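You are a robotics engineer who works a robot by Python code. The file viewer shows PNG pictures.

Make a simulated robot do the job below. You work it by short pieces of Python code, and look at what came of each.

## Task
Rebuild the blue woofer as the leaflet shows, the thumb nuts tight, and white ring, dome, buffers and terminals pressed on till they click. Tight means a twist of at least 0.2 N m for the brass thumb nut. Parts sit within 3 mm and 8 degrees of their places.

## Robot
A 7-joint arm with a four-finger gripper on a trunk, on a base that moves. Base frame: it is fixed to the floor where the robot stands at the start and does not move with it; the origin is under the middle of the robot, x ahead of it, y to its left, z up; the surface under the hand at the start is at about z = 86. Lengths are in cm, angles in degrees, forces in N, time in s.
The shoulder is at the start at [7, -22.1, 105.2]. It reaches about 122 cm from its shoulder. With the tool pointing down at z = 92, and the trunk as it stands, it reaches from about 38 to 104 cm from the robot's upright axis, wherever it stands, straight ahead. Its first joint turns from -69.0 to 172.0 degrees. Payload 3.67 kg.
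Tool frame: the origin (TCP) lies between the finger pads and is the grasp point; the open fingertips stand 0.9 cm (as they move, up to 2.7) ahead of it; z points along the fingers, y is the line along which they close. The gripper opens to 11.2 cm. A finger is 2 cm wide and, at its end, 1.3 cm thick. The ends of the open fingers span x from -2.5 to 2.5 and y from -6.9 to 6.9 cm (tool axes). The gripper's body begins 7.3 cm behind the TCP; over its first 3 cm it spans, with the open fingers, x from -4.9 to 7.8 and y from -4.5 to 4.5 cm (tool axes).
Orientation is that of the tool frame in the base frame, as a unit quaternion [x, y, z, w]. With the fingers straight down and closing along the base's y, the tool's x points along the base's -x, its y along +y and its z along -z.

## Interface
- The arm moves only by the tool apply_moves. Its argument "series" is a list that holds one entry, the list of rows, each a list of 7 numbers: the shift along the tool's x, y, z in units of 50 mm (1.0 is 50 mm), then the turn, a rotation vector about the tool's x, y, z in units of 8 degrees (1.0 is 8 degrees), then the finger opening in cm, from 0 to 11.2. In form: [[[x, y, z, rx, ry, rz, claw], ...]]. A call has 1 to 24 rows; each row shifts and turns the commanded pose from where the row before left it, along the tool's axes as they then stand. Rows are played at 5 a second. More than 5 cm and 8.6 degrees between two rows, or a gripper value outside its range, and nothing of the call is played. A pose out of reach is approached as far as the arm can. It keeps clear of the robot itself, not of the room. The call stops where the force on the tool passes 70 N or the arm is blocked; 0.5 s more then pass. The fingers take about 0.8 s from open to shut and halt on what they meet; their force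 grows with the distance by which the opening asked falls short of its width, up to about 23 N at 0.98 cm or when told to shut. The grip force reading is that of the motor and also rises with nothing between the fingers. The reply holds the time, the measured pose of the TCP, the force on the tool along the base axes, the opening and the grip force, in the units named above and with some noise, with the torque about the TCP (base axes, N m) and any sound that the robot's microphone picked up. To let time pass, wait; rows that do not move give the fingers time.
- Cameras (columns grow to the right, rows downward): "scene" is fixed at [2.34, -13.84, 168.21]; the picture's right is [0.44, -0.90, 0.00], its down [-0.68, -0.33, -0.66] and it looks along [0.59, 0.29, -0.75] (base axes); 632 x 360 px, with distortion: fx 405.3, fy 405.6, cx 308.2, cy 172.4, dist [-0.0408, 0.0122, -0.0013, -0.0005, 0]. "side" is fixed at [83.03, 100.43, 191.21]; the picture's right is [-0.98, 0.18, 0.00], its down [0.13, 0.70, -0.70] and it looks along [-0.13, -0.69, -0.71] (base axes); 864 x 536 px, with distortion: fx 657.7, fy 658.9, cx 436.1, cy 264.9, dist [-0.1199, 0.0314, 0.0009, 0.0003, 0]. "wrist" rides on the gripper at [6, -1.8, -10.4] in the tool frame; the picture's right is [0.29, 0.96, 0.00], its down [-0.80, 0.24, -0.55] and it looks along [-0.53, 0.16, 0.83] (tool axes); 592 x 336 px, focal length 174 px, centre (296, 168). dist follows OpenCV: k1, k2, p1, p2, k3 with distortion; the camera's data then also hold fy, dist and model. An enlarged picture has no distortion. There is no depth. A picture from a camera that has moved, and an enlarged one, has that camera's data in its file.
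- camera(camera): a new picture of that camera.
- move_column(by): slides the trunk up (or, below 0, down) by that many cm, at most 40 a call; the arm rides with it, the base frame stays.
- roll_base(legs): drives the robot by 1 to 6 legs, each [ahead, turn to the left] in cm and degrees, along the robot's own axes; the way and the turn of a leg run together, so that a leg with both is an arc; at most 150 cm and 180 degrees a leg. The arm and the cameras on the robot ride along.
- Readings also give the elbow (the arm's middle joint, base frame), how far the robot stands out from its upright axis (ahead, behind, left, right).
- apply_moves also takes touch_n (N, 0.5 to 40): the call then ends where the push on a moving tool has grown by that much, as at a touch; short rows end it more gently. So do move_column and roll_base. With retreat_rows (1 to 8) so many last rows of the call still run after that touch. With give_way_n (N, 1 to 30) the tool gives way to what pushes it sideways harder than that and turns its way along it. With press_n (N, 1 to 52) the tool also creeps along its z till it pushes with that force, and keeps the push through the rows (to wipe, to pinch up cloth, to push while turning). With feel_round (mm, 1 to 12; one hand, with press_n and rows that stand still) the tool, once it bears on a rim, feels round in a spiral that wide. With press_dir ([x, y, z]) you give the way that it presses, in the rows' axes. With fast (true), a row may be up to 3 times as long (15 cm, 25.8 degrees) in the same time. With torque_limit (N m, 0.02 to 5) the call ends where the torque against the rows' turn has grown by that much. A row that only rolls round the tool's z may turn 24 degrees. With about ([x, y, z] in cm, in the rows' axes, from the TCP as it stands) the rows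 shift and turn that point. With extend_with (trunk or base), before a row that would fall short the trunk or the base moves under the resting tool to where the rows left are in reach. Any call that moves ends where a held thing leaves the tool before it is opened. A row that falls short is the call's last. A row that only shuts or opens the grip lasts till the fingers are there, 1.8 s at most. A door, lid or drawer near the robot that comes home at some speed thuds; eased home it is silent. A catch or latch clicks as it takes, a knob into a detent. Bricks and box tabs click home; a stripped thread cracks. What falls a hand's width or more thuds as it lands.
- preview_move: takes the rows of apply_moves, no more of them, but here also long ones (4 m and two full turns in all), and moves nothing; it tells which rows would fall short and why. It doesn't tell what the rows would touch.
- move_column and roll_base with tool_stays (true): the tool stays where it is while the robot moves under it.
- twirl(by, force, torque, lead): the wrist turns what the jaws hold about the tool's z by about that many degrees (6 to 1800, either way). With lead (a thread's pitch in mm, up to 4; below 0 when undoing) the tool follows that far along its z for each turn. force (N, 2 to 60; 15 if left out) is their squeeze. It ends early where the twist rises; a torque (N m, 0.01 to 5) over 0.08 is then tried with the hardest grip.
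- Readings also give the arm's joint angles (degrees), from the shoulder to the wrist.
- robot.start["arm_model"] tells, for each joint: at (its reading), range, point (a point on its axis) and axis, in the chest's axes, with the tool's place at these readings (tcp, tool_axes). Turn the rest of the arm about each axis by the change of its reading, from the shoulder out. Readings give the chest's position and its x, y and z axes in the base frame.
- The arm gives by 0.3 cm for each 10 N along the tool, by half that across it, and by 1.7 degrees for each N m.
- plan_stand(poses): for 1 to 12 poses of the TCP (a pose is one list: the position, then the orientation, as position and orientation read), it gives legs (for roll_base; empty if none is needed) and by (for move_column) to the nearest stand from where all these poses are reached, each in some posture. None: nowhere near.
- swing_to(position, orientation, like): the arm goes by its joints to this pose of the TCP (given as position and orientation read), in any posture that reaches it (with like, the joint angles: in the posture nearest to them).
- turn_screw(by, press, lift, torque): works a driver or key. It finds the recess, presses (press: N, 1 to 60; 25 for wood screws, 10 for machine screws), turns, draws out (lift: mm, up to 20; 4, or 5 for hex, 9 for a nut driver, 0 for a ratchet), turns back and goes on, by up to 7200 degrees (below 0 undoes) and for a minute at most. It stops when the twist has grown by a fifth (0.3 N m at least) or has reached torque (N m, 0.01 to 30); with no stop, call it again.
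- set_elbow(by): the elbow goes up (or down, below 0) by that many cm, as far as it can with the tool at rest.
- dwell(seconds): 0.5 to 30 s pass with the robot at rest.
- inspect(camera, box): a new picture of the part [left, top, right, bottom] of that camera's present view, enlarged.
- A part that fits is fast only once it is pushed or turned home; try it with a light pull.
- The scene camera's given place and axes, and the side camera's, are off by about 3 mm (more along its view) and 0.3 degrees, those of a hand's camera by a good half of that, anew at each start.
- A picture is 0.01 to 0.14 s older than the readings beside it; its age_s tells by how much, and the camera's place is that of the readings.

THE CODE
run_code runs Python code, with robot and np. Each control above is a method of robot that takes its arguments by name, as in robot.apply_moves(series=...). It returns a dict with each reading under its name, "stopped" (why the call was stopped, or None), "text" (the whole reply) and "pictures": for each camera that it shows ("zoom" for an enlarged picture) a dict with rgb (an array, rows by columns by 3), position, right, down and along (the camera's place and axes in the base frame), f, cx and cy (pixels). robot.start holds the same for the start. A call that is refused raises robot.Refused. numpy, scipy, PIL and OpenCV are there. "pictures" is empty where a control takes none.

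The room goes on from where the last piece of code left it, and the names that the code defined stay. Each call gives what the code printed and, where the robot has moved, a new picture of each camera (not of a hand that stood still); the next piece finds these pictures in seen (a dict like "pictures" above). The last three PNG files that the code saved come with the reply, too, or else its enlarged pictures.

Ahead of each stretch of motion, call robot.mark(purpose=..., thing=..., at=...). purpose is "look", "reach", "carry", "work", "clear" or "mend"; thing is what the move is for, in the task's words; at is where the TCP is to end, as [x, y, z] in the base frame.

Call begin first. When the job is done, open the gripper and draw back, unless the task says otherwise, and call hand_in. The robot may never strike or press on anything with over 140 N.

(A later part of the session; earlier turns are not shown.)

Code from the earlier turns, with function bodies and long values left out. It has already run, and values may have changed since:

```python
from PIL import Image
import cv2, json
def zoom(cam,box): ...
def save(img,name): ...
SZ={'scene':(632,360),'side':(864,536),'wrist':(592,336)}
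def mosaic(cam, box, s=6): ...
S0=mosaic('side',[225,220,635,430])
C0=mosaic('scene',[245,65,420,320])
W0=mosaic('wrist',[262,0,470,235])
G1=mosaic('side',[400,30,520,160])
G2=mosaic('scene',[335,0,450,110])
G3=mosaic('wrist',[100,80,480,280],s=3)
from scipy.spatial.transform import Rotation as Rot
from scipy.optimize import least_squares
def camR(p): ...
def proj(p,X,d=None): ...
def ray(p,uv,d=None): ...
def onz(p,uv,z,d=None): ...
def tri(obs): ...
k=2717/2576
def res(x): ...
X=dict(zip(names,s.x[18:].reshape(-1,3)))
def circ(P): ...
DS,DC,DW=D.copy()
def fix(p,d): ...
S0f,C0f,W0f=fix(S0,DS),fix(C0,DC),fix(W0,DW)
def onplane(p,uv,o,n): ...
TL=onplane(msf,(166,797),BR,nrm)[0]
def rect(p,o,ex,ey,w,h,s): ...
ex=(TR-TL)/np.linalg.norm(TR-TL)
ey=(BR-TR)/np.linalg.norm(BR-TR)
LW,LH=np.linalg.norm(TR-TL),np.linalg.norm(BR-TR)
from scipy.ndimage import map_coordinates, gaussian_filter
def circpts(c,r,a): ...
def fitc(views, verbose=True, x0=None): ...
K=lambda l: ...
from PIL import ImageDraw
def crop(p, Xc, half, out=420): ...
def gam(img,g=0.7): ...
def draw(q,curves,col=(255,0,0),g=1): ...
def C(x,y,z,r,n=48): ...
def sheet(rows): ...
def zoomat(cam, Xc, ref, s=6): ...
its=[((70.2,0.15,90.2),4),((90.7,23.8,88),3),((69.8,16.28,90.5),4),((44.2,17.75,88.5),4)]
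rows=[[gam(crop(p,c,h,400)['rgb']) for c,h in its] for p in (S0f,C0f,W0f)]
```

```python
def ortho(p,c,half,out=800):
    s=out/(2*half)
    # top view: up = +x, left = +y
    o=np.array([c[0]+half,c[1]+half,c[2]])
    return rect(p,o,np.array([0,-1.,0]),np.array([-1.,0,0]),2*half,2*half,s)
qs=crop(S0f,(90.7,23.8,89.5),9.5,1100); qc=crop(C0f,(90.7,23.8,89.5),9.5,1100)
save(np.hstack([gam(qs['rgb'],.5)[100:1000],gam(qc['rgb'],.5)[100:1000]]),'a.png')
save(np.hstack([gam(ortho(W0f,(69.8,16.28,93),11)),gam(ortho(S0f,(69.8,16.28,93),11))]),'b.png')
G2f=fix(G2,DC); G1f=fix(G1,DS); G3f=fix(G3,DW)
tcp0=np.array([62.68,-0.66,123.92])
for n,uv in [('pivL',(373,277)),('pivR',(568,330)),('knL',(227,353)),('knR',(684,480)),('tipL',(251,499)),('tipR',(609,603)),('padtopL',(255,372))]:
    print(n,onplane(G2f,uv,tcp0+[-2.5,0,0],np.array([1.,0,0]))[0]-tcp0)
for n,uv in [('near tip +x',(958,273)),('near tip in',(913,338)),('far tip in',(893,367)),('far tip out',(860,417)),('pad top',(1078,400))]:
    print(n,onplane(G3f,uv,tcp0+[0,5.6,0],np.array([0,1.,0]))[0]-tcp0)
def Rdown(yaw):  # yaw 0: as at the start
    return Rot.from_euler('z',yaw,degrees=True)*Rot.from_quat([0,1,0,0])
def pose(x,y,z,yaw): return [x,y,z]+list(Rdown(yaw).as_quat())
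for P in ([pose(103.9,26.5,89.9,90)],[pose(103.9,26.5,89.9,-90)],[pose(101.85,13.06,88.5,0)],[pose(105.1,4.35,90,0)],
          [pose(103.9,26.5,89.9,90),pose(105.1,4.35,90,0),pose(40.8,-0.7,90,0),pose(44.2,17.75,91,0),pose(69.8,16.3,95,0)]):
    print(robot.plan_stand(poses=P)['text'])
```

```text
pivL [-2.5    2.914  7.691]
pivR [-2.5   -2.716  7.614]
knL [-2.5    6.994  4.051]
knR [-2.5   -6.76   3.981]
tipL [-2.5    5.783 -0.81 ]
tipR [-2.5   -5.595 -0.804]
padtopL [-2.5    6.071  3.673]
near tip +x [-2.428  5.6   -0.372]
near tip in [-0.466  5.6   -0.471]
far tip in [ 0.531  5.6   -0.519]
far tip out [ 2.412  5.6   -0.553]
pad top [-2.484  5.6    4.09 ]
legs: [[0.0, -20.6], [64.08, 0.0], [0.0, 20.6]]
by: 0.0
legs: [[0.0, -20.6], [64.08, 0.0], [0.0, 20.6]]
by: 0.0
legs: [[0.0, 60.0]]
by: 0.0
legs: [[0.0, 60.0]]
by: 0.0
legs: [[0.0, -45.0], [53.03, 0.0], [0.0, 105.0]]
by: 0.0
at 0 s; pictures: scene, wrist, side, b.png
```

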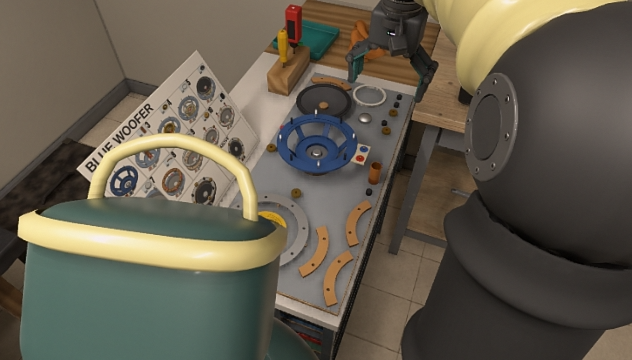

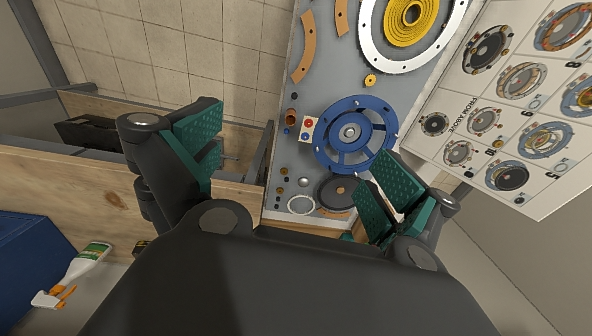

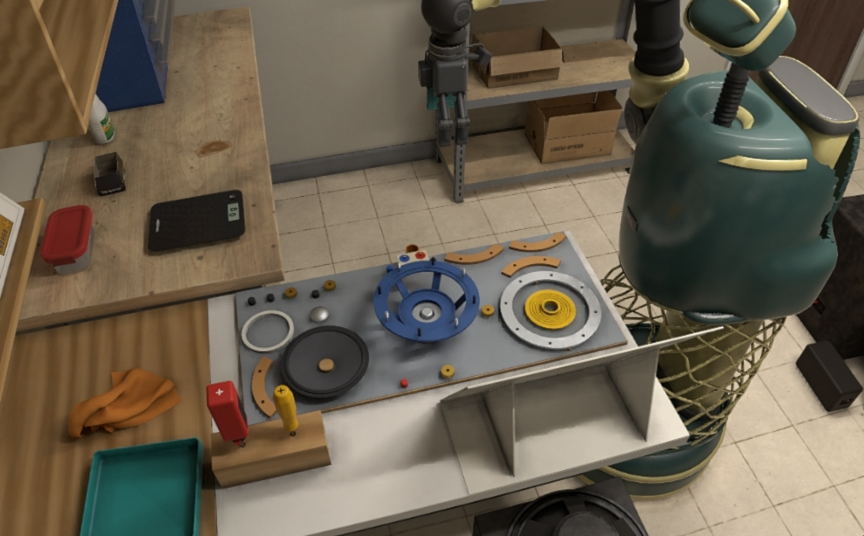

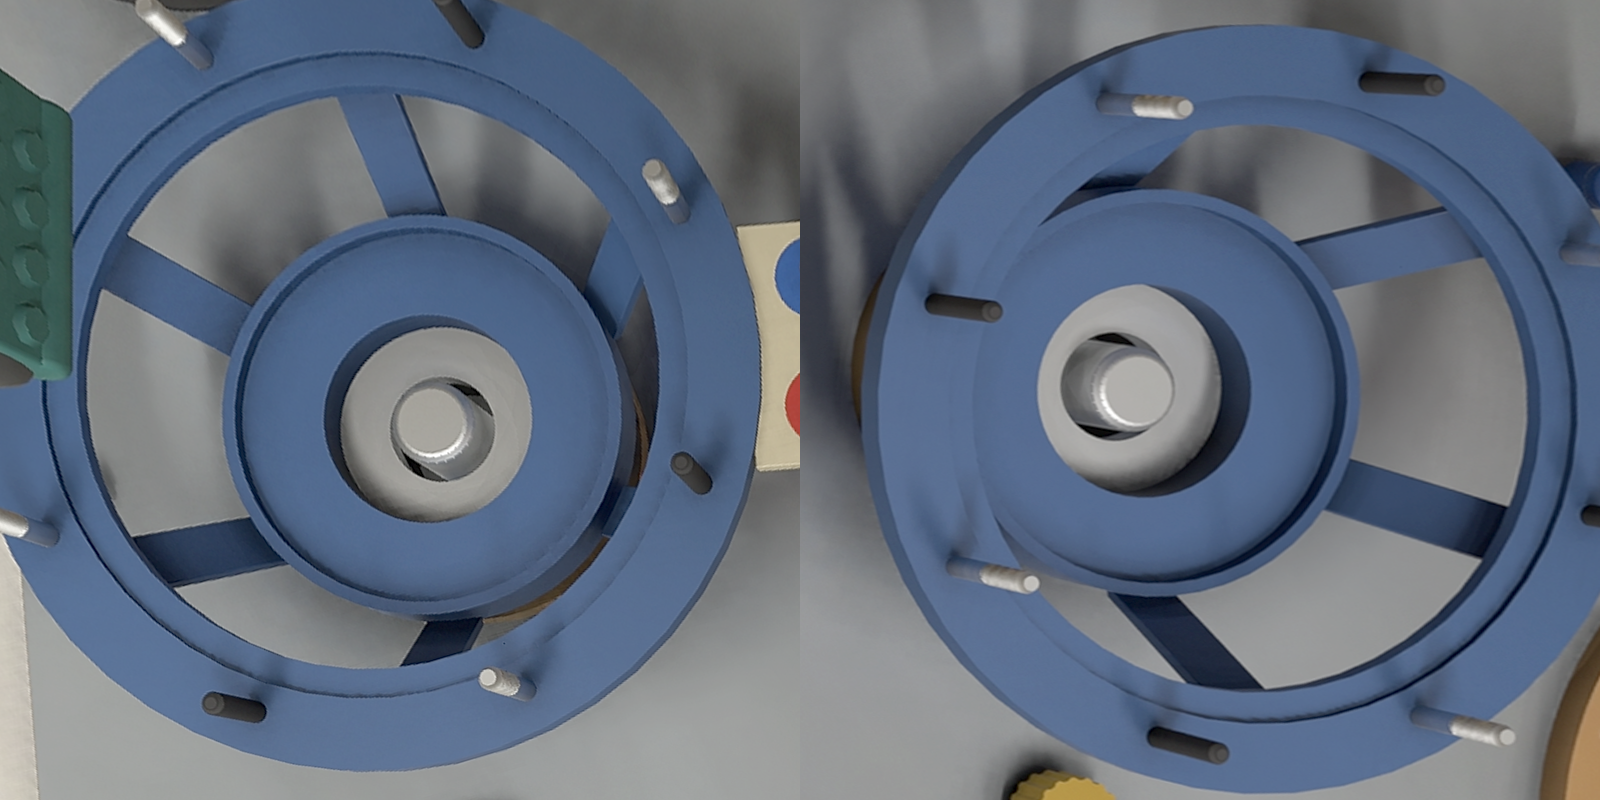

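View /workdir/runs/start0/a.png

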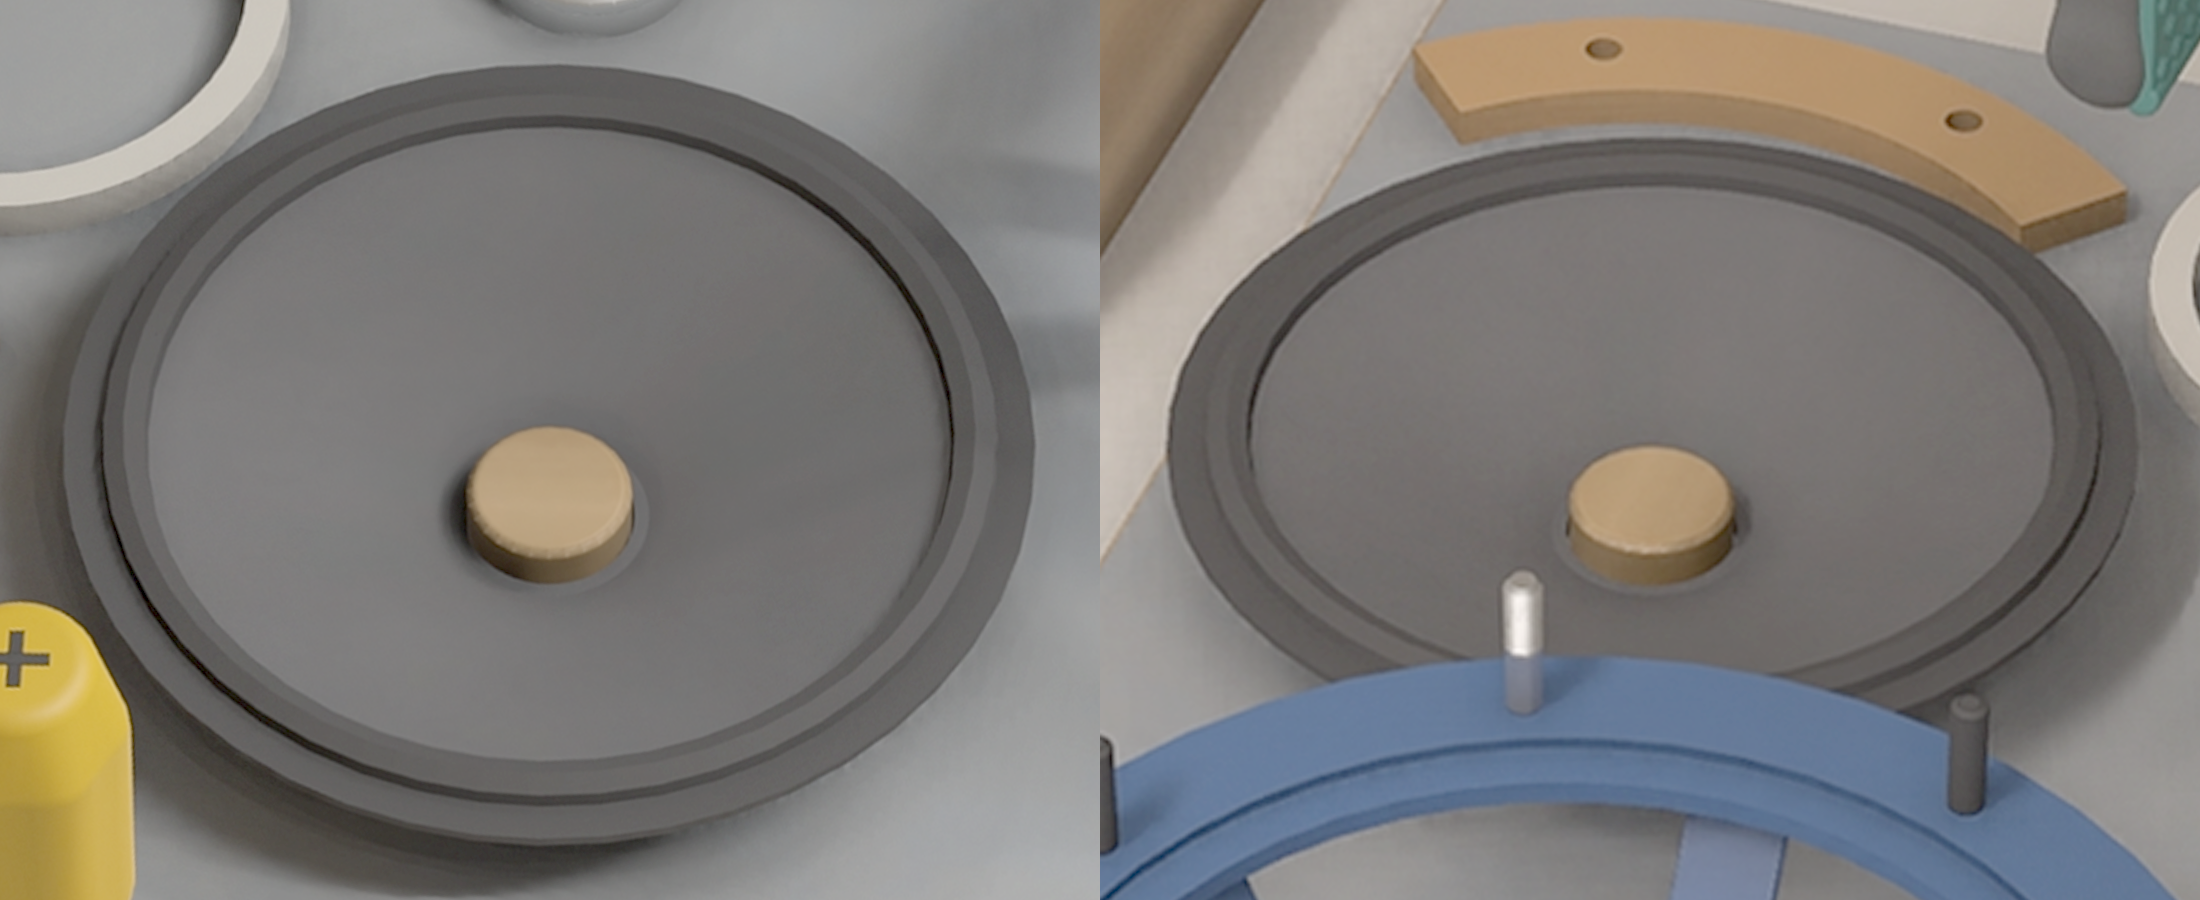

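```python
def undist(p):
    Km=np.array([[p['f'],0,p['cx']],[0,p['fy'],p['cy']],[0,0,1]]); Kn=np.array([[p['f'],0,p['cx']],[0,p['f'],p['cy']],[0,0,1]])
    q={a:b for a,b in p.items() if a not in('dist','fy','model')}
    q['rgb']=cv2.undistort(p['rgb'],Km,np.array(p['dist']),None,Kn); return q
REF=dict(robot.start['pictures'])
SU=fix(undist(REF['side']),DS); CU=fix(undist(REF['scene']),DC)
print('table corner',onz(S0f,K((2072,123)),86), tri([(S0f,K((2072,123)),None),(C0f,(623,1575),None)]))
big=mosaic('side',[560,150,864,536],s=3); bigf=fix(big,DS)
save(draw(bigf,[C(0,0,z,r,120) for z,r in((5,28),(15,28))],g=.6),'a.png')
o=ortho(SU,(30,-30,0),120,900)
im=Image.fromarray(gam(o)); d=ImageDraw.Draw(im)
def px(x,y): return (450-(y+30)*3.75,450-(x-30)*3.75)
for x,y in [(0,0),(38.4,-45.8),(45,-42),(10,-34)]:
    u,v=px(x,y); d.ellipse([u-112,v-112,u+112,v+112],outline=(255,0,0))
im.save('b.png')
print('bench corner',tri([(S0f,K((468,352)),None),(C0f,(1058,300),None)]), tri([(S0f,K((472,400)),None),(C0f,(1049,350),None)]))
print('driver tops',tri([(SU,(222,390),None),(CU,(294,8),None)]),tri([(SU,(283,391),None),(CU,(283,31),None)]))
```

```text
table corner [[31.749 -6.351 86.   ]] [31.971 -6.514 86.071]
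bench corner [98.316 -1.554 89.623] [98.543 -1.844 86.436]
driver tops [104.621  40.662 108.695] [ 96.299  40.166 105.595]
at 0 s; pictures: a.png, b.png
```

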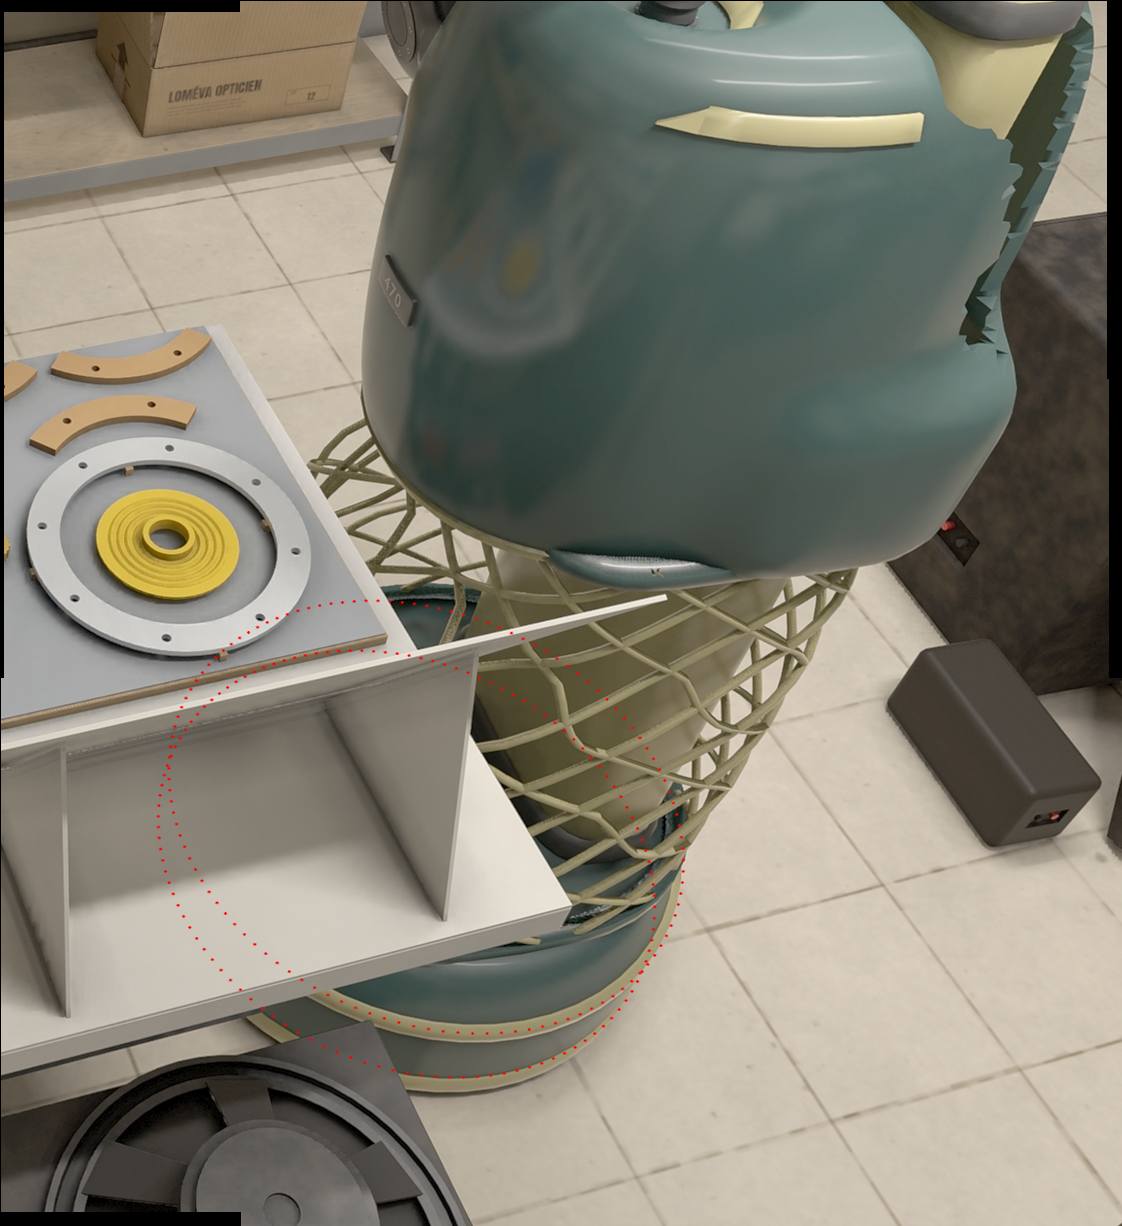

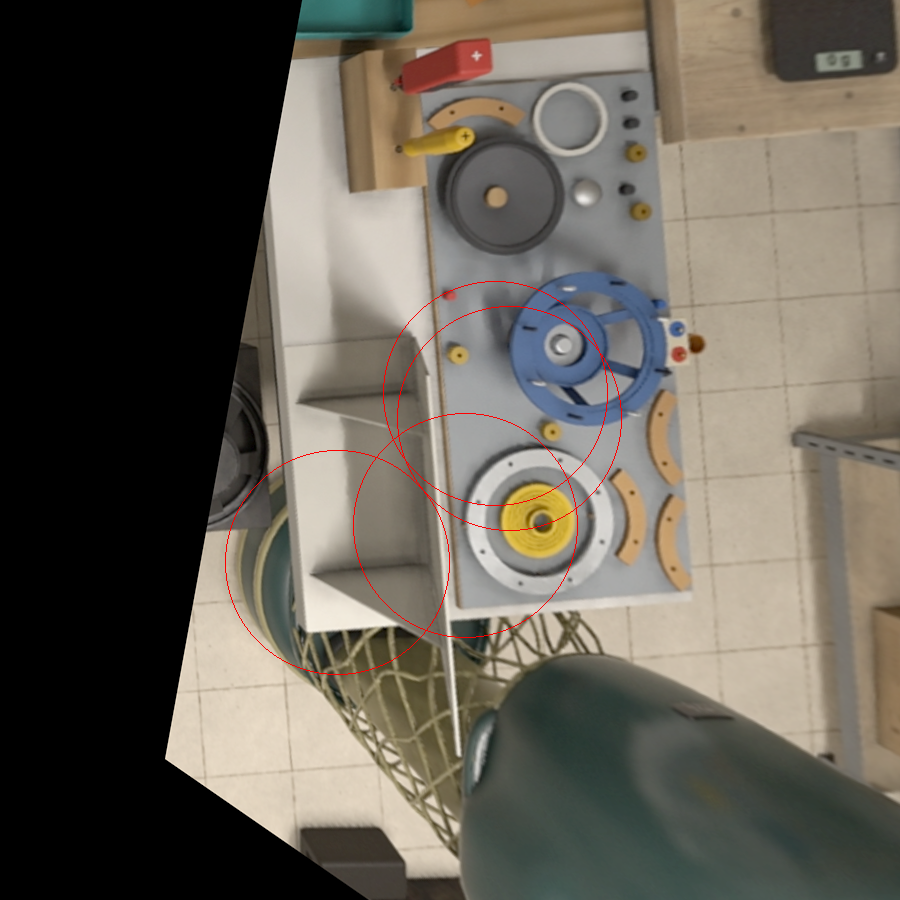

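```python
def simlegs(legs,p=(0,0,0)):
    x,y,h=p; out=[]
    for L,T in legs:
        for i in range(100):
            h+=T/200; x+=L/100*np.cos(np.radians(h)); y+=L/100*np.sin(np.radians(h)); h+=T/200; out.append((x,y,h))
    return np.array(out)
legs=[[-5,-88],[71,43],[22,130]]
o=simlegs(legs); print(o[[99,199,299]], 'corner clearance',np.hypot(o[100:,0]-31.9,o[100:,1]+6.5).min())
e=o[-1]; at=[e[0]+62.7*np.cos(np.radians(e[2])),e[1]+62.7*np.sin(np.radians(e[2])),124]
robot.mark(purpose='reach',thing='voice coil',at=[float(a) for a in at])
r=robot.roll_base(legs=legs); print(r['text'])
```

```text
[[ -3.253   3.142 -88.   ]
 [ 24.398 -60.452 -45.   ]
 [ 40.914 -54.441  85.   ]] corner clearance 33.81712473209204
t: 13.3
position: [44.94, 7.31, 123.73]
orientation: [-0.679, 0.734, 0.0, 0.0]
wrist_force: [0.5, 0.9, -1.0]
torque: [-0.02, 0.0, 0.03]
grip_width: 11.19
grasp_force: 0.0
joint angles: [169.4, -0.5, 24.1, 96.1, -4.0, -74.0, 24.9]
elbow: [61.2, -36.88, 155.56]
trunk travel left (down, up): [-50.0, 34.0]
robot x, y, heading: [39.21, -55.33, 85.7]
stands out: [68.7, 28.0, 30.0, 30.0]
chest position: [39.46, -55.11, 105.35]
chest axes: [[0.0775, 0.997, -0.0003], [-0.997, 0.0775, 0.0001], [0.0002, 0.0003, 1.0]]
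cut short: leg 3
at 13 s; pictures: scene, wrist, side
```

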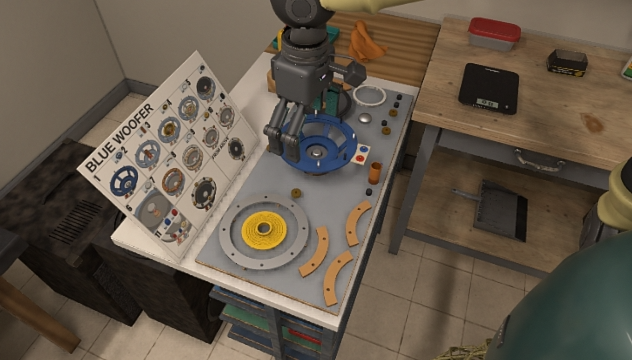

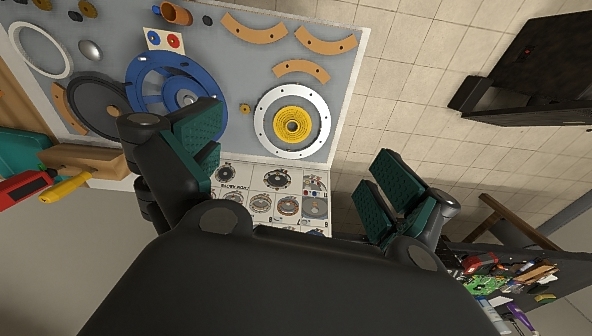

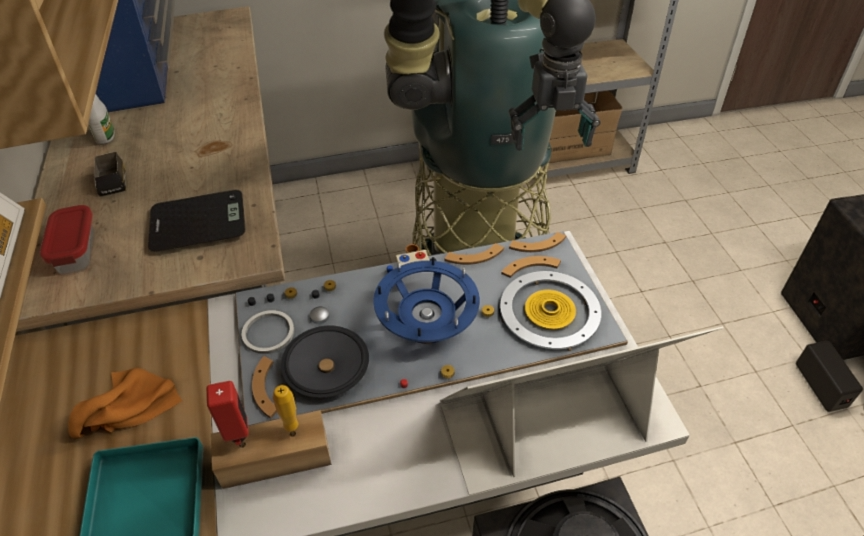

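```python
print(r['stopped'])
ms2=fix(mosaic('scene',[75,45,265,265]),DC)
save(rect(ms2,TL,ex,ey,LW,LH,40),'a.png')
W1=mosaic('wrist',[0,0,370,240],s=4)
save(W1,'b.png')
rs=[robot.camera(camera='wrist') for i in range(8)]
print(rs[0]['text'])
for q in rs: print(q.get('position'),q.get('orientation'),q['pictures']['wrist']['position'],q['pictures']['wrist']['along'])
```

```text
None
taken
None None [ 46.42   1.32 134.22] [-0.118  0.542 -0.832]
None None [ 46.42   1.32 134.22] [-0.118  0.542 -0.832]
None None [ 46.42   1.32 134.22] [-0.118  0.542 -0.832]
None None [ 46.42   1.32 134.22] [-0.118  0.542 -0.832]
None None [ 46.42   1.32 134.22] [-0.118  0.542 -0.832]
None None [ 46.42   1.32 134.22] [-0.118  0.542 -0.832]
None None [ 46.42   1.32 134.22] [-0.118  0.542 -0.832]
None None [ 46.42   1.32 134.22] [-0.118  0.542 -0.832]
at 13 s; pictures: a.png, b.png
```

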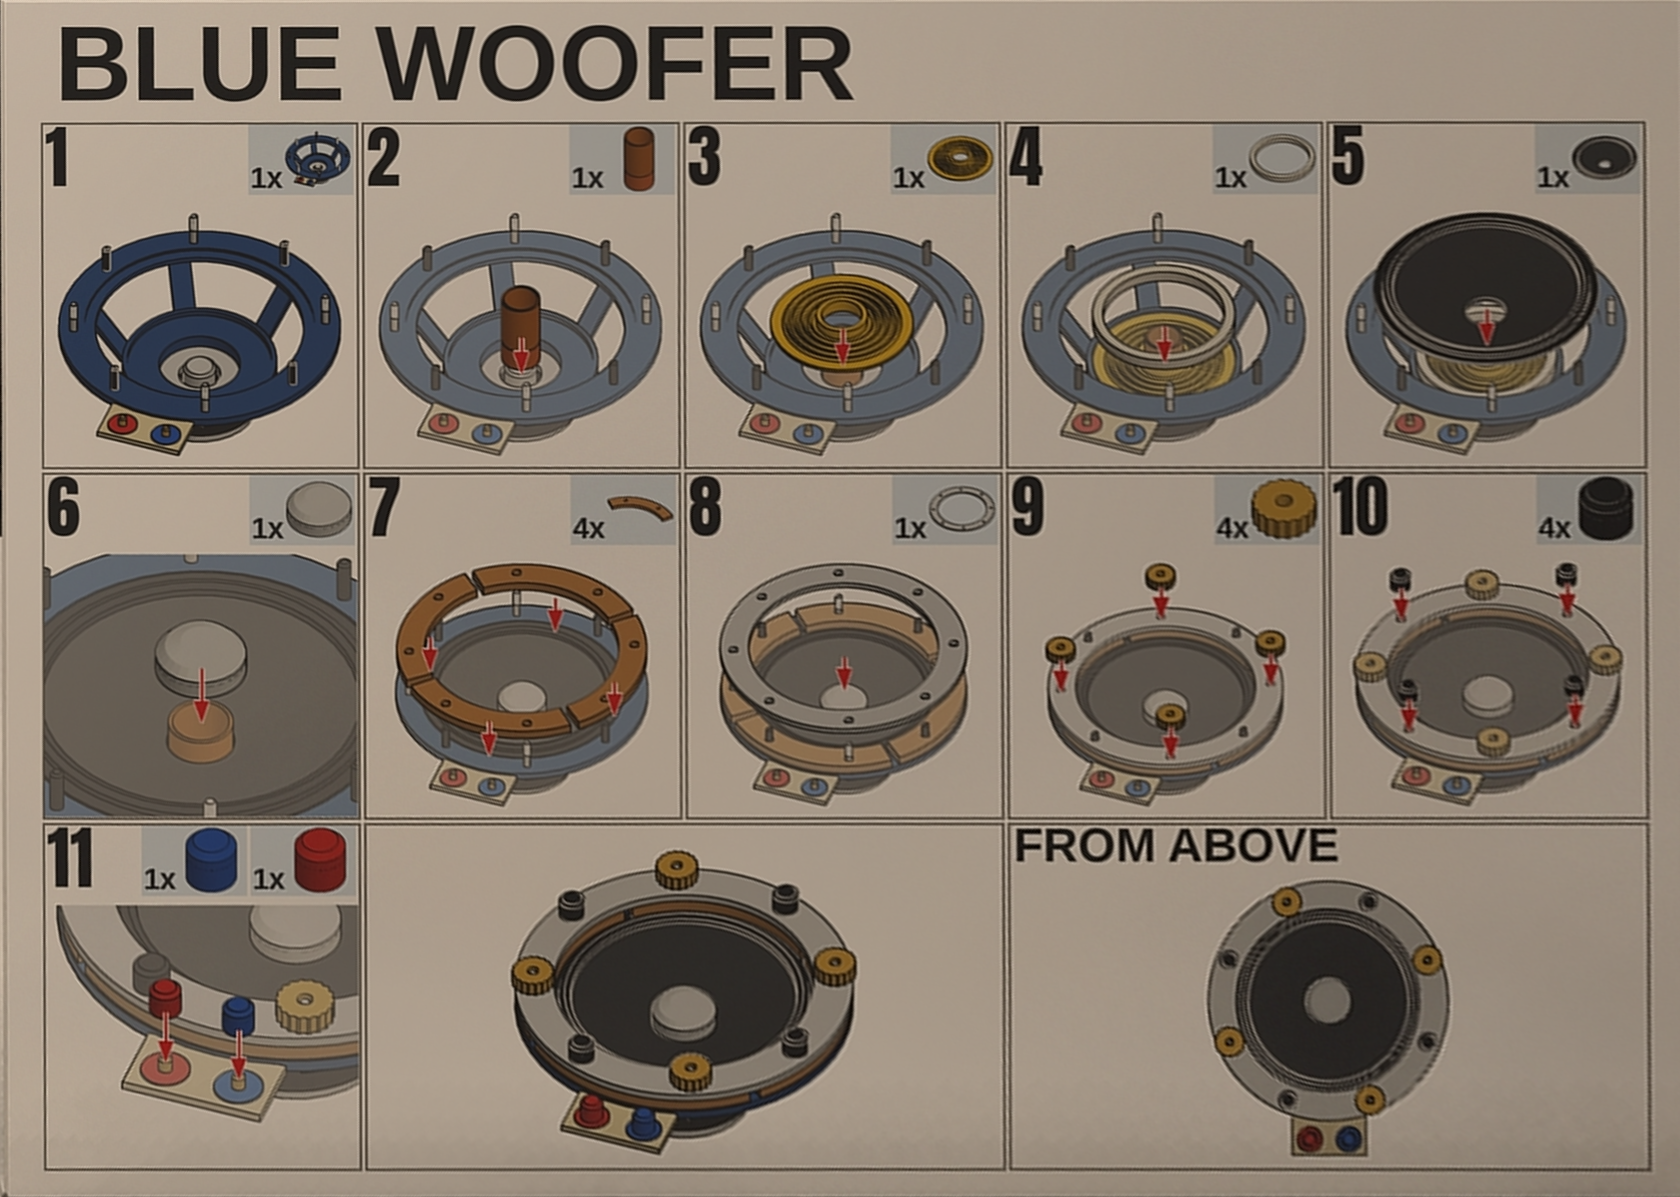

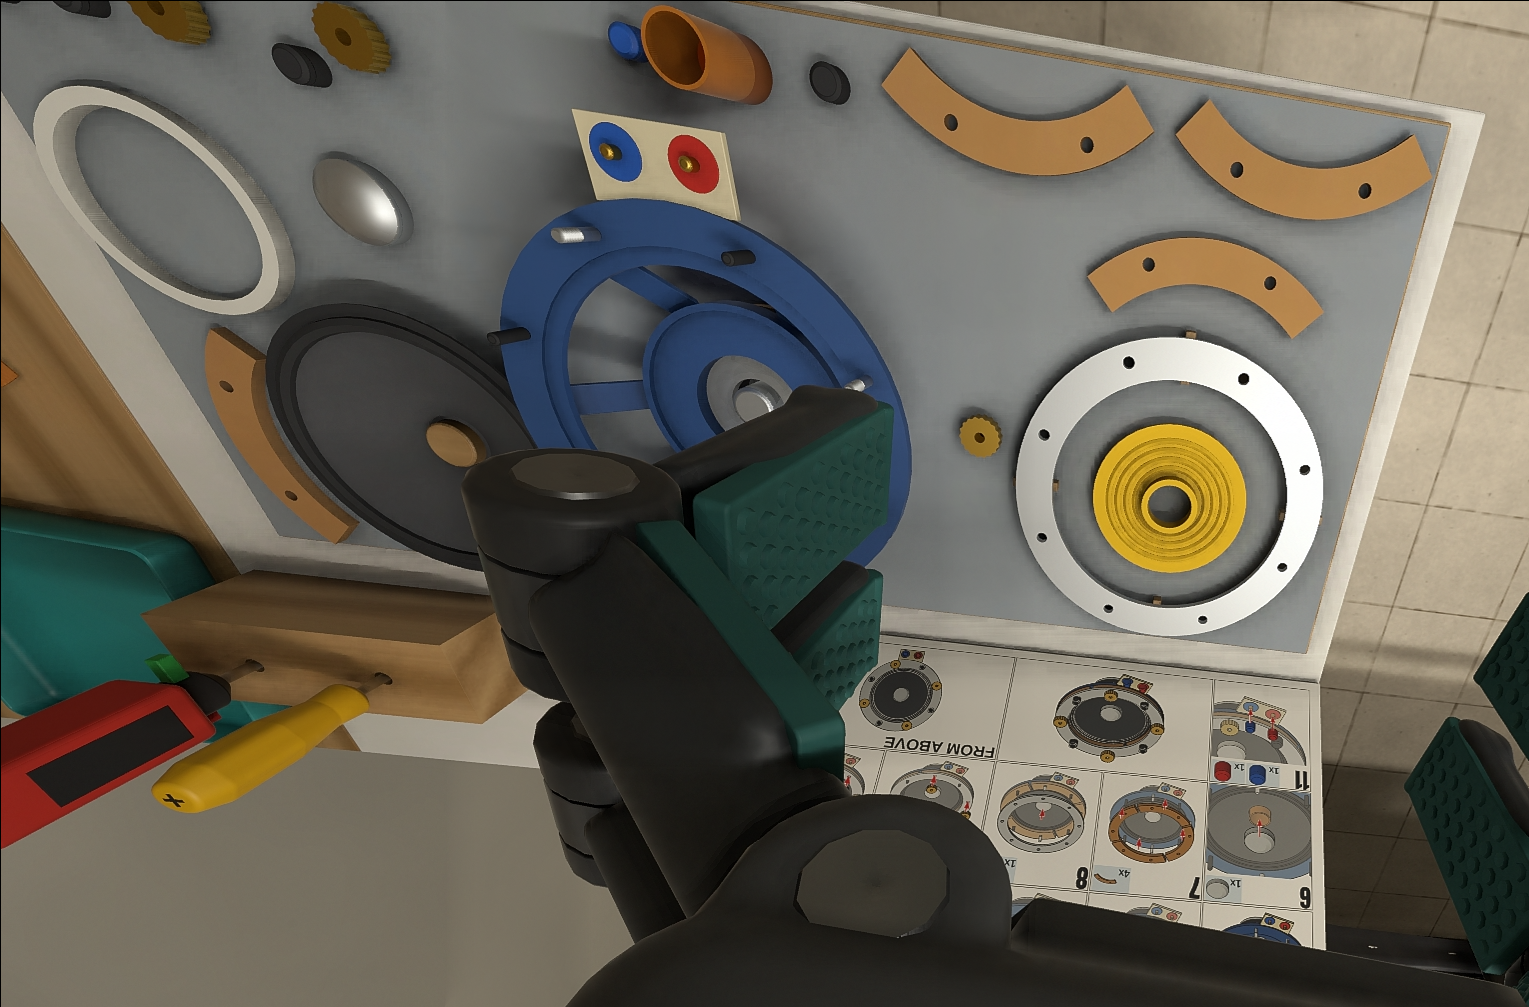

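```python
def edges(p,c,r,delta,n=48,pol=0,arange=None,chan=None,sm=0.7,Rm=None,minstr=0):
    # edge points of the circle (centre c, radius r, horizontal or in frame Rm) in picture p; pol>0: brighter outward
    a=np.linspace(0,2*np.pi,n,endpoint=False) if arange is None else np.radians(np.linspace(arange[0],arange[1],n))
    Rm=np.eye(3) if Rm is None else Rm
    u=np.stack([np.cos(a),np.sin(a),0*a],1)@Rm.T; c=np.array(c,float)
    P0=proj(p,c+r*u); t=np.stack([-np.sin(a),np.cos(a),0*a],1)@Rm.T
    T=proj(p,c+r*u+0.01*t)-P0; T/=np.linalg.norm(T,axis=1,keepdims=True)
    N=np.stack([T[:,1],-T[:,0]],1); Ro=proj(p,c+(r+0.01)*u)-P0
    N*=np.sign((N*Ro).sum(1))[:,None]
    dpx=np.maximum(np.abs((N*Ro).sum(1))*100*delta,2.0)
    H,W=p['rgb'].shape[:2]
    x0,y0=np.maximum(P0.min(0)-dpx.max()-8,0).astype(int); x1,y1=np.minimum(P0.max(0)+dpx.max()+8,[W,H]).astype(int)
    if x1-x0<4 or y1-y0<4: return np.zeros((0,2)),np.zeros(0),np.zeros(0)
    sub=p['rgb'][y0:y1,x0:x1].astype(np.float32)
    if chan is not None: sub=(sub@np.array(chan,np.float32))[...,None]
    elif pol!=0: sub=sub.mean(2,keepdims=True)
    sub=np.stack([gaussian_filter(sub[...,i],sm) for i in range(sub.shape[2])],-1)
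    out=[];st=[];aa=[]
    for i in range(len(a)):
        s=np.arange(-dpx[i]-1,dpx[i]+1.01,0.25); Q=P0[i]+s[:,None]*N[i]
        if Q[:,0].min()<2 or Q[:,1].min()<2 or Q[:,0].max()>W-3 or Q[:,1].max()>H-3: continue
        v=np.mean([np.stack([map_coordinates(sub[...,j],[Q[:,1]-y0+o*T[i,1],Q[:,0]-x0+o*T[i,0]],order=1,mode='nearest') for j in range(sub.shape[2])],1) for o in(-1,0,1)],0)
        g=(v[6:]-v[:-6])/1.5; s=s[3:-3]
        g=np.linalg.norm(g,axis=1) if pol==0 else pol*g[:,0]
        j=int(np.argmax(g))
        if j==0 or j==len(g)-1 or g[j]<=minstr: continue
        lo,hi=max(j-4,0),min(j+5,len(g)); w=np.clip(g[lo:hi]-0.6*g[j],0,None)
        out.append(P0[i]+(s[lo:hi]@w/w.sum())*N[i]); st.append(g[j]); aa.append(a[i])
    return np.array(out).reshape(-1,2),np.array(st),np.degrees(aa)
def fit2(p,c,r,delta,fixr=False,it=2,**kw):
    # centre of a horizontal circle of known height from one picture
    c=np.array(c,float)
    for i in range(it):
        uv,st,_=edges(p,c,r,delta,**kw)
        if len(uv)<6: return None
        keep=st>0.3*np.median(st); P=onz(p,uv[keep],c[2])
        f=(lambda x:np.hypot(P[:,0]-x[0],P[:,1]-x[1])-(r if fixr else x[2]))
        s=least_squares(f,[c[0],c[1],r],loss='cauchy',f_scale=0.015)
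        c=np.array([s.x[0],s.x[1],c[2]]); r=r if fixr else s.x[2]; delta=max(delta*0.6,0.05)
    return c,r,float(np.median(np.abs(s.fun))),int((np.abs(s.fun)<0.03).sum())
C1=mosaic('scene',[205,95,420,320])
C1f=fix(C1,DC); W1f=fix(W1,DW)
bc=np.array([69.8,16.284]); rc=np.array([44.21,17.75])
LM={n:(X[n],0.33,dict(pol=1)) for n in X if n[0]=='a' or n in('n1','n2','n3','n4')}
for i in range(8):
    a=np.radians(-17.9+45*i); LM['h%d'%i]=(np.r_[rc+9.25*np.array([np.cos(a),np.sin(a)]),88.52],0.33,dict(pol=1))
LM['dr']=(np.r_[X['tr'][:2],94.75],1.1,dict(pol=1)); LM['db']=(np.r_[X['tb'][:2],94.75],1.1,dict(pol=1))
VIEWS=[('side',S0),('scene',C0),('scene',C1),('wrist',W0),('wrist',W1)]
DD={'side':DS,'scene':DC,'wrist':DW}
OBS=[]
for vi,(cn,p) in enumerate(VIEWS):
    pf=fix(p,DD[cn]); line=[]
    for n,(c,rr,kw) in LM.items():
        o=fit2(pf,c,rr,0.25,it=3,**kw)
        if o and o[3]>=26 and abs(o[1]-rr)<0.08 and np.linalg.norm(o[0]-c)<0.4:
            OBS.append((vi,n,proj(pf,o[0])[0])); line.append('%s(%.2f,%.2f r%.2f)'%(n,*(o[0]-c)[:2],o[1]))
    print(cn,' '.join(line))
```

```text
side a1a(0.00,-0.01 r0.34) a1b(0.01,-0.01 r0.34) a2a(-0.02,-0.01 r0.34) a2b(0.01,-0.03 r0.34) a3a(0.00,-0.02 r0.34) a3b(-0.01,-0.02 r0.34) a4a(-0.01,0.01 r0.35) a4b(0.00,0.02 r0.35) n1(0.00,-0.02 r0.32) n2(0.00,-0.01 r0.33) n3(0.02,-0.03 r0.33) n4(0.01,-0.00 r0.33) h0(0.02,-0.02 r0.35) h1(0.02,0.01 r0.35) h2(0.00,0.02 r0.35) h3(-0.02,0.01 r0.35) h4(-0.03,-0.01 r0.35) h5(-0.01,-0.02 r0.35) h6(-0.00,-0.02 r0.35) h7(0.01,-0.03 r0.35) dr(-0.03,-0.09 r1.10) db(0.01,-0.08 r1.10)
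scene a1a(-0.01,0.01 r0.35) a1b(-0.01,0.01 r0.35) a2a(-0.02,0.01 r0.35) a2b(-0.02,-0.01 r0.35) a3a(-0.00,0.00 r0.35) a3b(-0.00,0.01 r0.35) a4a(0.05,0.00 r0.34) a4b(0.08,0.01 r0.34) n1(0.02,0.01 r0.33) n2(0.05,0.01 r0.32) n3(0.03,-0.01 r0.32) n4(0.06,0.01 r0.32) h0(0.03,0.01 r0.36) h1(0.04,0.03 r0.36) h2(0.04,0.04 r0.35) h6(0.01,0.00 r0.36) h7(0.02,-0.00 r0.36) dr(0.04,0.01 r1.10) db(0.08,0.01 r1.10)
scene a1a(-0.00,0.02 r0.35) a1b(0.00,0.02 r0.35) a2a(-0.03,0.01 r0.35) a2b(-0.01,-0.01 r0.35) a3a(-0.02,-0.00 r0.35) a3b(-0.02,0.00 r0.35) n1(0.02,0.01 r0.33) n3(0.04,-0.00 r0.32) n4(0.02,0.01 r0.32) h0(0.03,0.01 r0.36) h1(0.04,0.03 r0.35) h2(0.03,0.04 r0.36) h3(0.01,0.04 r0.36) h4(-0.01,0.03 r0.36) h5(-0.01,0.01 r0.36) h6(-0.01,-0.01 r0.36) h7(0.01,-0.00 r0.36) dr(0.04,0.01 r1.10) db(0.07,0.01 r1.10)
wrist a1a(0.01,-0.00 r0.35) a1b(0.01,0.00 r0.35) a3a(0.00,-0.01 r0.35) a4a(-0.02,-0.04 r0.34) a4b(0.00,-0.04 r0.33) n1(0.01,0.00 r0.32) n3(0.03,-0.03 r0.32) n4(0.01,-0.01 r0.32) h0(0.02,-0.00 r0.35) h1(0.02,0.02 r0.35) h2(0.01,0.03 r0.36) h3(-0.01,0.03 r0.36) h7(0.01,-0.01 r0.36) dr(0.01,0.00 r1.09) db(0.05,0.01 r1.10)
wrist a2a(0.03,0.07 r0.30)
at 13 s; pictures: 146_zoom.png, 147_zoom.png, 148_zoom.png
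```

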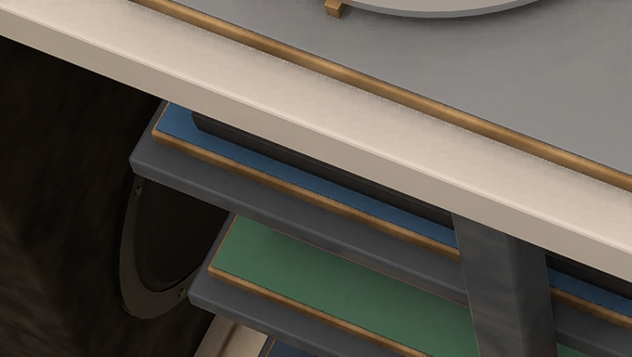

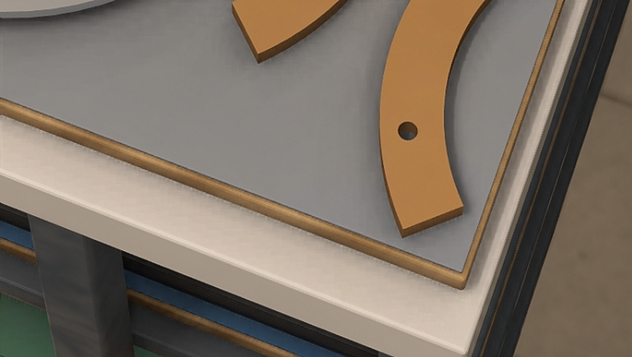

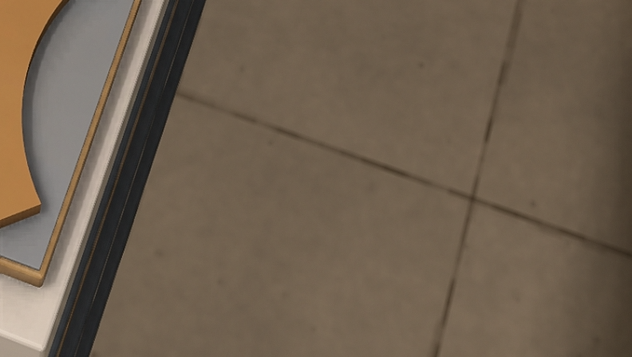

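```python
pk={'a1a':(951,122),'a1b':(1087,145),'a2a':(1237,170),'a2b':(1365,191),'a3a':(1148,264),'a3b':(1270,283),'a4a':(226,386),'a4b':(291,495),'n1':(979,438),'n3':(343,37),
'h0':(1044,434),'h1':(1042,537),'h2':(1108,608),'h3':(1202,620),'h4':(1282,567),'h5':(1304,470),'h6':(1244,379),'h7':(1129,362),'dr':(693,164),'db':(615,151)}
for n,uv in pk.items():
    c=LM[n][0]; print(n,onz(W1f,uv,c[2])[0]-c)
def pnp(p,pairs,prior=(1,1)):
    def rs(d): return np.r_[np.concatenate([proj(p,Xw,d)[0]-uv for Xw,uv in pairs]),d[:3]/prior[0],d[3:]/np.radians(prior[1])]
    s=least_squares(rs,np.zeros(6),loss='soft_l1'); return s.x,np.sqrt(np.mean(s.fun[:-6]**2))
d,e=pnp(W1,[(LM[n][0],np.array(uv)) for n,uv in pk.items()]); print(d[:3],np.degrees(d[3:]),e, 'world shift',camR(W1)@d[:3], 'first view',camR(W0)@DW[:3])
print({a:b for a,b in W1.items() if a!='rgb'}); print({a:b for a,b in r['pictures']['wrist'].items() if a!='rgb'}); print({a:b for a,b in seen['wrist'].items() if a!='rgb'})
save(np.zeros((8,8,3),np.uint8),'z.png')
```

```text
a1a [-0.397  0.293  0.   ]
a1b [-0.388  0.32   0.   ]
a2a [-0.432  0.327  0.   ]
a2b [-0.413  0.308  0.   ]
a3a [-0.354  0.289  0.   ]
a3b [-0.398  0.309  0.   ]
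a4a [-0.403  0.225  0.   ]
a4b [-0.389  0.215  0.   ]
n1 [-0.337  0.34   0.   ]
n3 [-0.376  0.28   0.   ]
h0 [-0.349  0.26   0.   ]
h1 [-0.36   0.295  0.   ]
h2 [-0.332  0.311  0.   ]
h3 [-0.344  0.404  0.   ]
h4 [-0.389  0.338  0.   ]
h5 [-0.365  0.345  0.   ]
h6 [-0.42   0.299  0.   ]
h7 [-0.383  0.265  0.   ]
dr [-0.347  0.272  0.   ]
db [-0.305  0.25   0.   ]
[-0.257 -0.275 -0.144] [-0.06  -0.137 -0.043] 0.4453056869743074 world shift [ 0.317 -0.247 -0.033] first view [ 0.015 -0.034  0.04 ]
{'position': array([ 46.42,   1.32, 134.22]), 'right': array([-0.977, -0.212,  0.001]), 'down': array([-0.176,  0.813,  0.554]), 'along': array([-0.118,  0.542, -0.832]), 'f': 696.8, 'cx': np.float64(1184.0), 'cy': np.float64(672.0), 'age_s': 0.035}
Traceback (most recent call last):
  File "code16", line 10, in <module>
    print({a:b for a,b in W1.items() if a!='rgb'}); print({a:b for a,b in r['pictures']['wrist'].items() if a!='rgb'}); print({a:b for a,b in seen['wrist'].items() if a!='rgb'})
                                                                          ~~~~~~~~~~~~~^^^^^^^^^
KeyError: 'wrist'
at 13 s; pictures: none, as the robot has not moved
```

```python
print({a:b for a,b in seen['wrist'].items() if a!='rgb'})
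CAMT=np.array([6,-1.8,-10.4])
R0=Rot.from_quat(robot.start['orientation'])
p0=robot.start['pictures']['wrist']
print('cam in tool',R0.inv().as_matrix()@camR(p0), R0.inv().apply(p0['position']-np.array(robot.start['position'])))
print('cam in tool 2',Rot.from_quat(r['orientation']).inv().as_matrix()@camR(W1))
for uv in [(342,692),(306,845),(426,711),(385,858)]:
    P=onz(W0f,uv,94.75)[0]; d=P[:2]-bc; u=np.array([np.cos(np.radians(-85.4)),np.sin(np.radians(-85.4))]); print(P,d@u,np.cross(u,d))
for p in (S0f,C1f,W0f):
    print('coil',fit2(p,(70.204,0.152,93.025),1.25,0.1,pol=1,it=3), 'disc',fit2(p,LM['db'][0],1.1,0.2,pol=1,it=3)[0])
print((np.array([70.2,0.15])-bc)@u)
save(np.zeros((8,8,3),np.uint8),'z.png')
```

```text
{'position': array([ 46.42,   1.32, 134.22]), 'right': array([-0.977, -0.212,  0.001]), 'down': array([-0.176,  0.813,  0.554]), 'along': array([-0.118,  0.542, -0.832]), 'f': 174.2, 'cx': 296.0, 'cy': 168.0, 'age_s': 0.035}
cam in tool [[ 0.288 -0.797 -0.53 ]
 [ 0.958  0.239  0.161]
 [-0.001 -0.554  0.832]] [  6.09   -1.781 -10.366]
cam in tool 2 [[ 0.288 -0.797 -0.531]
 [ 0.958  0.239  0.16 ]
 [-0.001 -0.555  0.832]]
[67.689  2.769 94.75 ] 13.301649540555895 -3.1885275165296596
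[74.115  3.317 94.75 ] 13.271044250267968 3.260878239397018
[67.458  6.075 94.75 ] 9.988341477673089 -3.1532424244169723
[73.735  6.634 94.75 ] 9.934764297526412 3.1484501837480643
coil (array([70.204,  0.133, 93.025]), np.float64(1.2366206360795422), 0.0019607154418421757, 40) disc [72.47   4.447 94.75 ]
coil (array([70.171,  0.128, 93.025]), np.float64(1.2399307929244359), 0.0018611718899089746, 48) disc [72.537  4.537 94.75 ]
coil (array([70.205,  0.13 , 93.025]), np.float64(1.2365941284223212), 0.0025431681227818803, 48) disc [72.514  4.534 94.75 ]
16.114109994744634
at 13 s; pictures: z.png
```

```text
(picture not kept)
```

```python
RCT=np.array([[0.2877,-0.7970,-0.5307],[0.9577,0.2392,0.1603],[-0.0008,-0.5545,0.8322]])
u_,s_,v_=np.linalg.svd(RCT); RCT=u_@v_
OFF=np.array([0.30,-0.22,-0.07])   # map = reading + OFF
ST={'w':11.2,'pic':seen['wrist']}
def tcp_from(p):
    R=camR(p)@RCT.T; return np.array(p['position'])-R@CAMT, Rot.from_matrix(R)
def wpic():
    ST['pic']=robot.camera(camera='wrist')['pictures']['wrist']; return ST['pic']
def cur(new=True):
    P,R=tcp_from(wpic() if new else ST['pic']); return P+OFF,R
def yawof(R):
    x=R.apply([-1,0,0]); return np.degrees(np.arctan2(x[1],x[0]))
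def tipz(w): return -7.65+np.sqrt(5.48**2-(w/2+1.28-2.8)**2)+4.85
def where():
    P,R=cur(); z=R.apply([0,0,1]); print('TCP(map)',P,'yaw %.2f'%yawof(R),'lean',np.degrees(z[:2]).round(2)); return P,R
from scipy.spatial.transform import Slerp
def plan(wps,start=None,v=3.6,om=7.0,blend=4.0,minrows=2,ease=True):
    # wps: (pos, rot or None, opening or None); corners rounded; returns rows
    P0,R0=cur() if start is None else start
    Ps=[P0];Rs=[R0];Ws=[ST['w']]
    for p,R,w in wps:
        Ps.append(Ps[-1] if p is None else np.array(p,float)); Rs.append(Rs[-1] if R is None else (Rdown(R) if np.isscalar(R) else R)); Ws.append(Ws[-1] if w is None else w)
    Ps=np.array(Ps); n=len(Ps)
    rv=[np.zeros(3)]
    for i in range(1,n): rv.append((Rs[i]*Rs[i-1].inv()).as_rotvec())
    seg=np.array([max(np.linalg.norm(Ps[i+1]-Ps[i])/v,np.degrees(np.linalg.norm(rv[i+1]))/om,1e-3) for i in range(n-1)])
    T=np.r_[0,np.cumsum(seg)]
    def lin(t): return np.array([np.interp(t,T,Ps[:,j]) for j in range(3)])
    def pos(t):
        for i in range(1,n-1):
            la,lb=np.linalg.norm(Ps[i]-Ps[i-1]),np.linalg.norm(Ps[i+1]-Ps[i])
            ta=seg[i-1]*min(0.5,blend/max(la,1e-6)); tb=seg[i]*min(0.5,blend/max(lb,1e-6))
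            if T[i]-ta<t<T[i]+tb:
                s=(t-T[i]+ta)/(ta+tb); return (1-s)**2*lin(T[i]-ta)+2*s*(1-s)*Ps[i]+s*s*lin(T[i]+tb)
        return lin(t)
    def rot(t):
        i=min(np.searchsorted(T,t,side='right')-1,n-2); s=(t-T[i])/seg[i]; return Rot.from_rotvec(rv[i+1]*s)*Rs[i]
    N=max(minrows,int(np.ceil(T[-1]+(1.8 if ease else 0))))
    while True:
        wgt=np.ones(N)
        if ease and N>=4: wgt[0]=wgt[-1]=0.35; wgt[1]=wgt[-2]=0.75
        ts=np.r_[0,np.cumsum(wgt)]/wgt.sum()*T[-1]
        rows=[];Pp,Rp=P0,R0
        for t in ts[1:]:
            P,R=pos(t),rot(t)
            rows.append(list(Rp.inv().apply(P-Pp)/5)+list(np.degrees((Rp.inv()*R).as_rotvec())/8)+[float(np.clip(np.interp(t,T,Ws),0,11.2))]); Pp,Rp=P,R
        a=np.array(rows)
        if np.linalg.norm(a[:,:3],axis=1).max()<0.97 and np.linalg.norm(a[:,3:6],axis=1).max()<1.05: break
        N+=1
    return [[float(x) for x in q] for q in rows]
def short(r):
    t=r['text'].split('\n'); skip=('orientation','elbow','trunk travel','robot x','stands out','chest')
    print(' | '.join(l for l in t if not l.startswith(skip)))
def play(rows,**kw):
    for i in range(0,len(rows),24):
        r=robot.apply_moves(series=[rows[i:i+24]],**kw); ST['w']=rows[min(i+23,len(rows)-1)][6]; ST['r']=r; short(r)
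        if r['stopped']: break
    return r
def go(wps,kw={},**k2): return play(plan(wps,**k2),**kw)
def mark(purpose,thing,at): robot.mark(purpose=purpose,thing=thing,at=[round(float(a),1) for a in np.array(at)-OFF])
def prev(rows):
    for i in range(1): print(robot.preview_move(series=[rows[:24]])['text'])
where()
coil=np.array([70.2,0.13,93.02])
rows=plan([((68,0.5,110),93,6.0),((70.2,0.08,101),94.6,5.5)],blend=8)
print(len(rows)); prev(rows)
mark('reach','voice coil',(70.2,0.08,101))
r=play(rows); where(); print(r['pictures'].keys())
```

```text
TCP(map) [ 45.392   7.223 123.751] yaw 85.53 lean [-0.    0.01]
12
every row is in reach
t: 16.3 | position: [69.71, 0.09, 101.08] | wrist_force: [0.1, 0.2, -0.8] | torque: [0.03, 0.0, 0.01] | grip_width: 5.61 | grasp_force: 0.1 | joint angles: [165.7, 26.2, 12.6, 123.7, -36.5, -52.9, 22.0] | joints allow a turn about the tool's z of: [170.0, -220.0]
TCP(map) [ 70.018  -0.047 101.143] yaw 94.50 lean [ 0.18 -0.1 ]
dict_keys([])
at 16 s; pictures: scene, wrist, side
```

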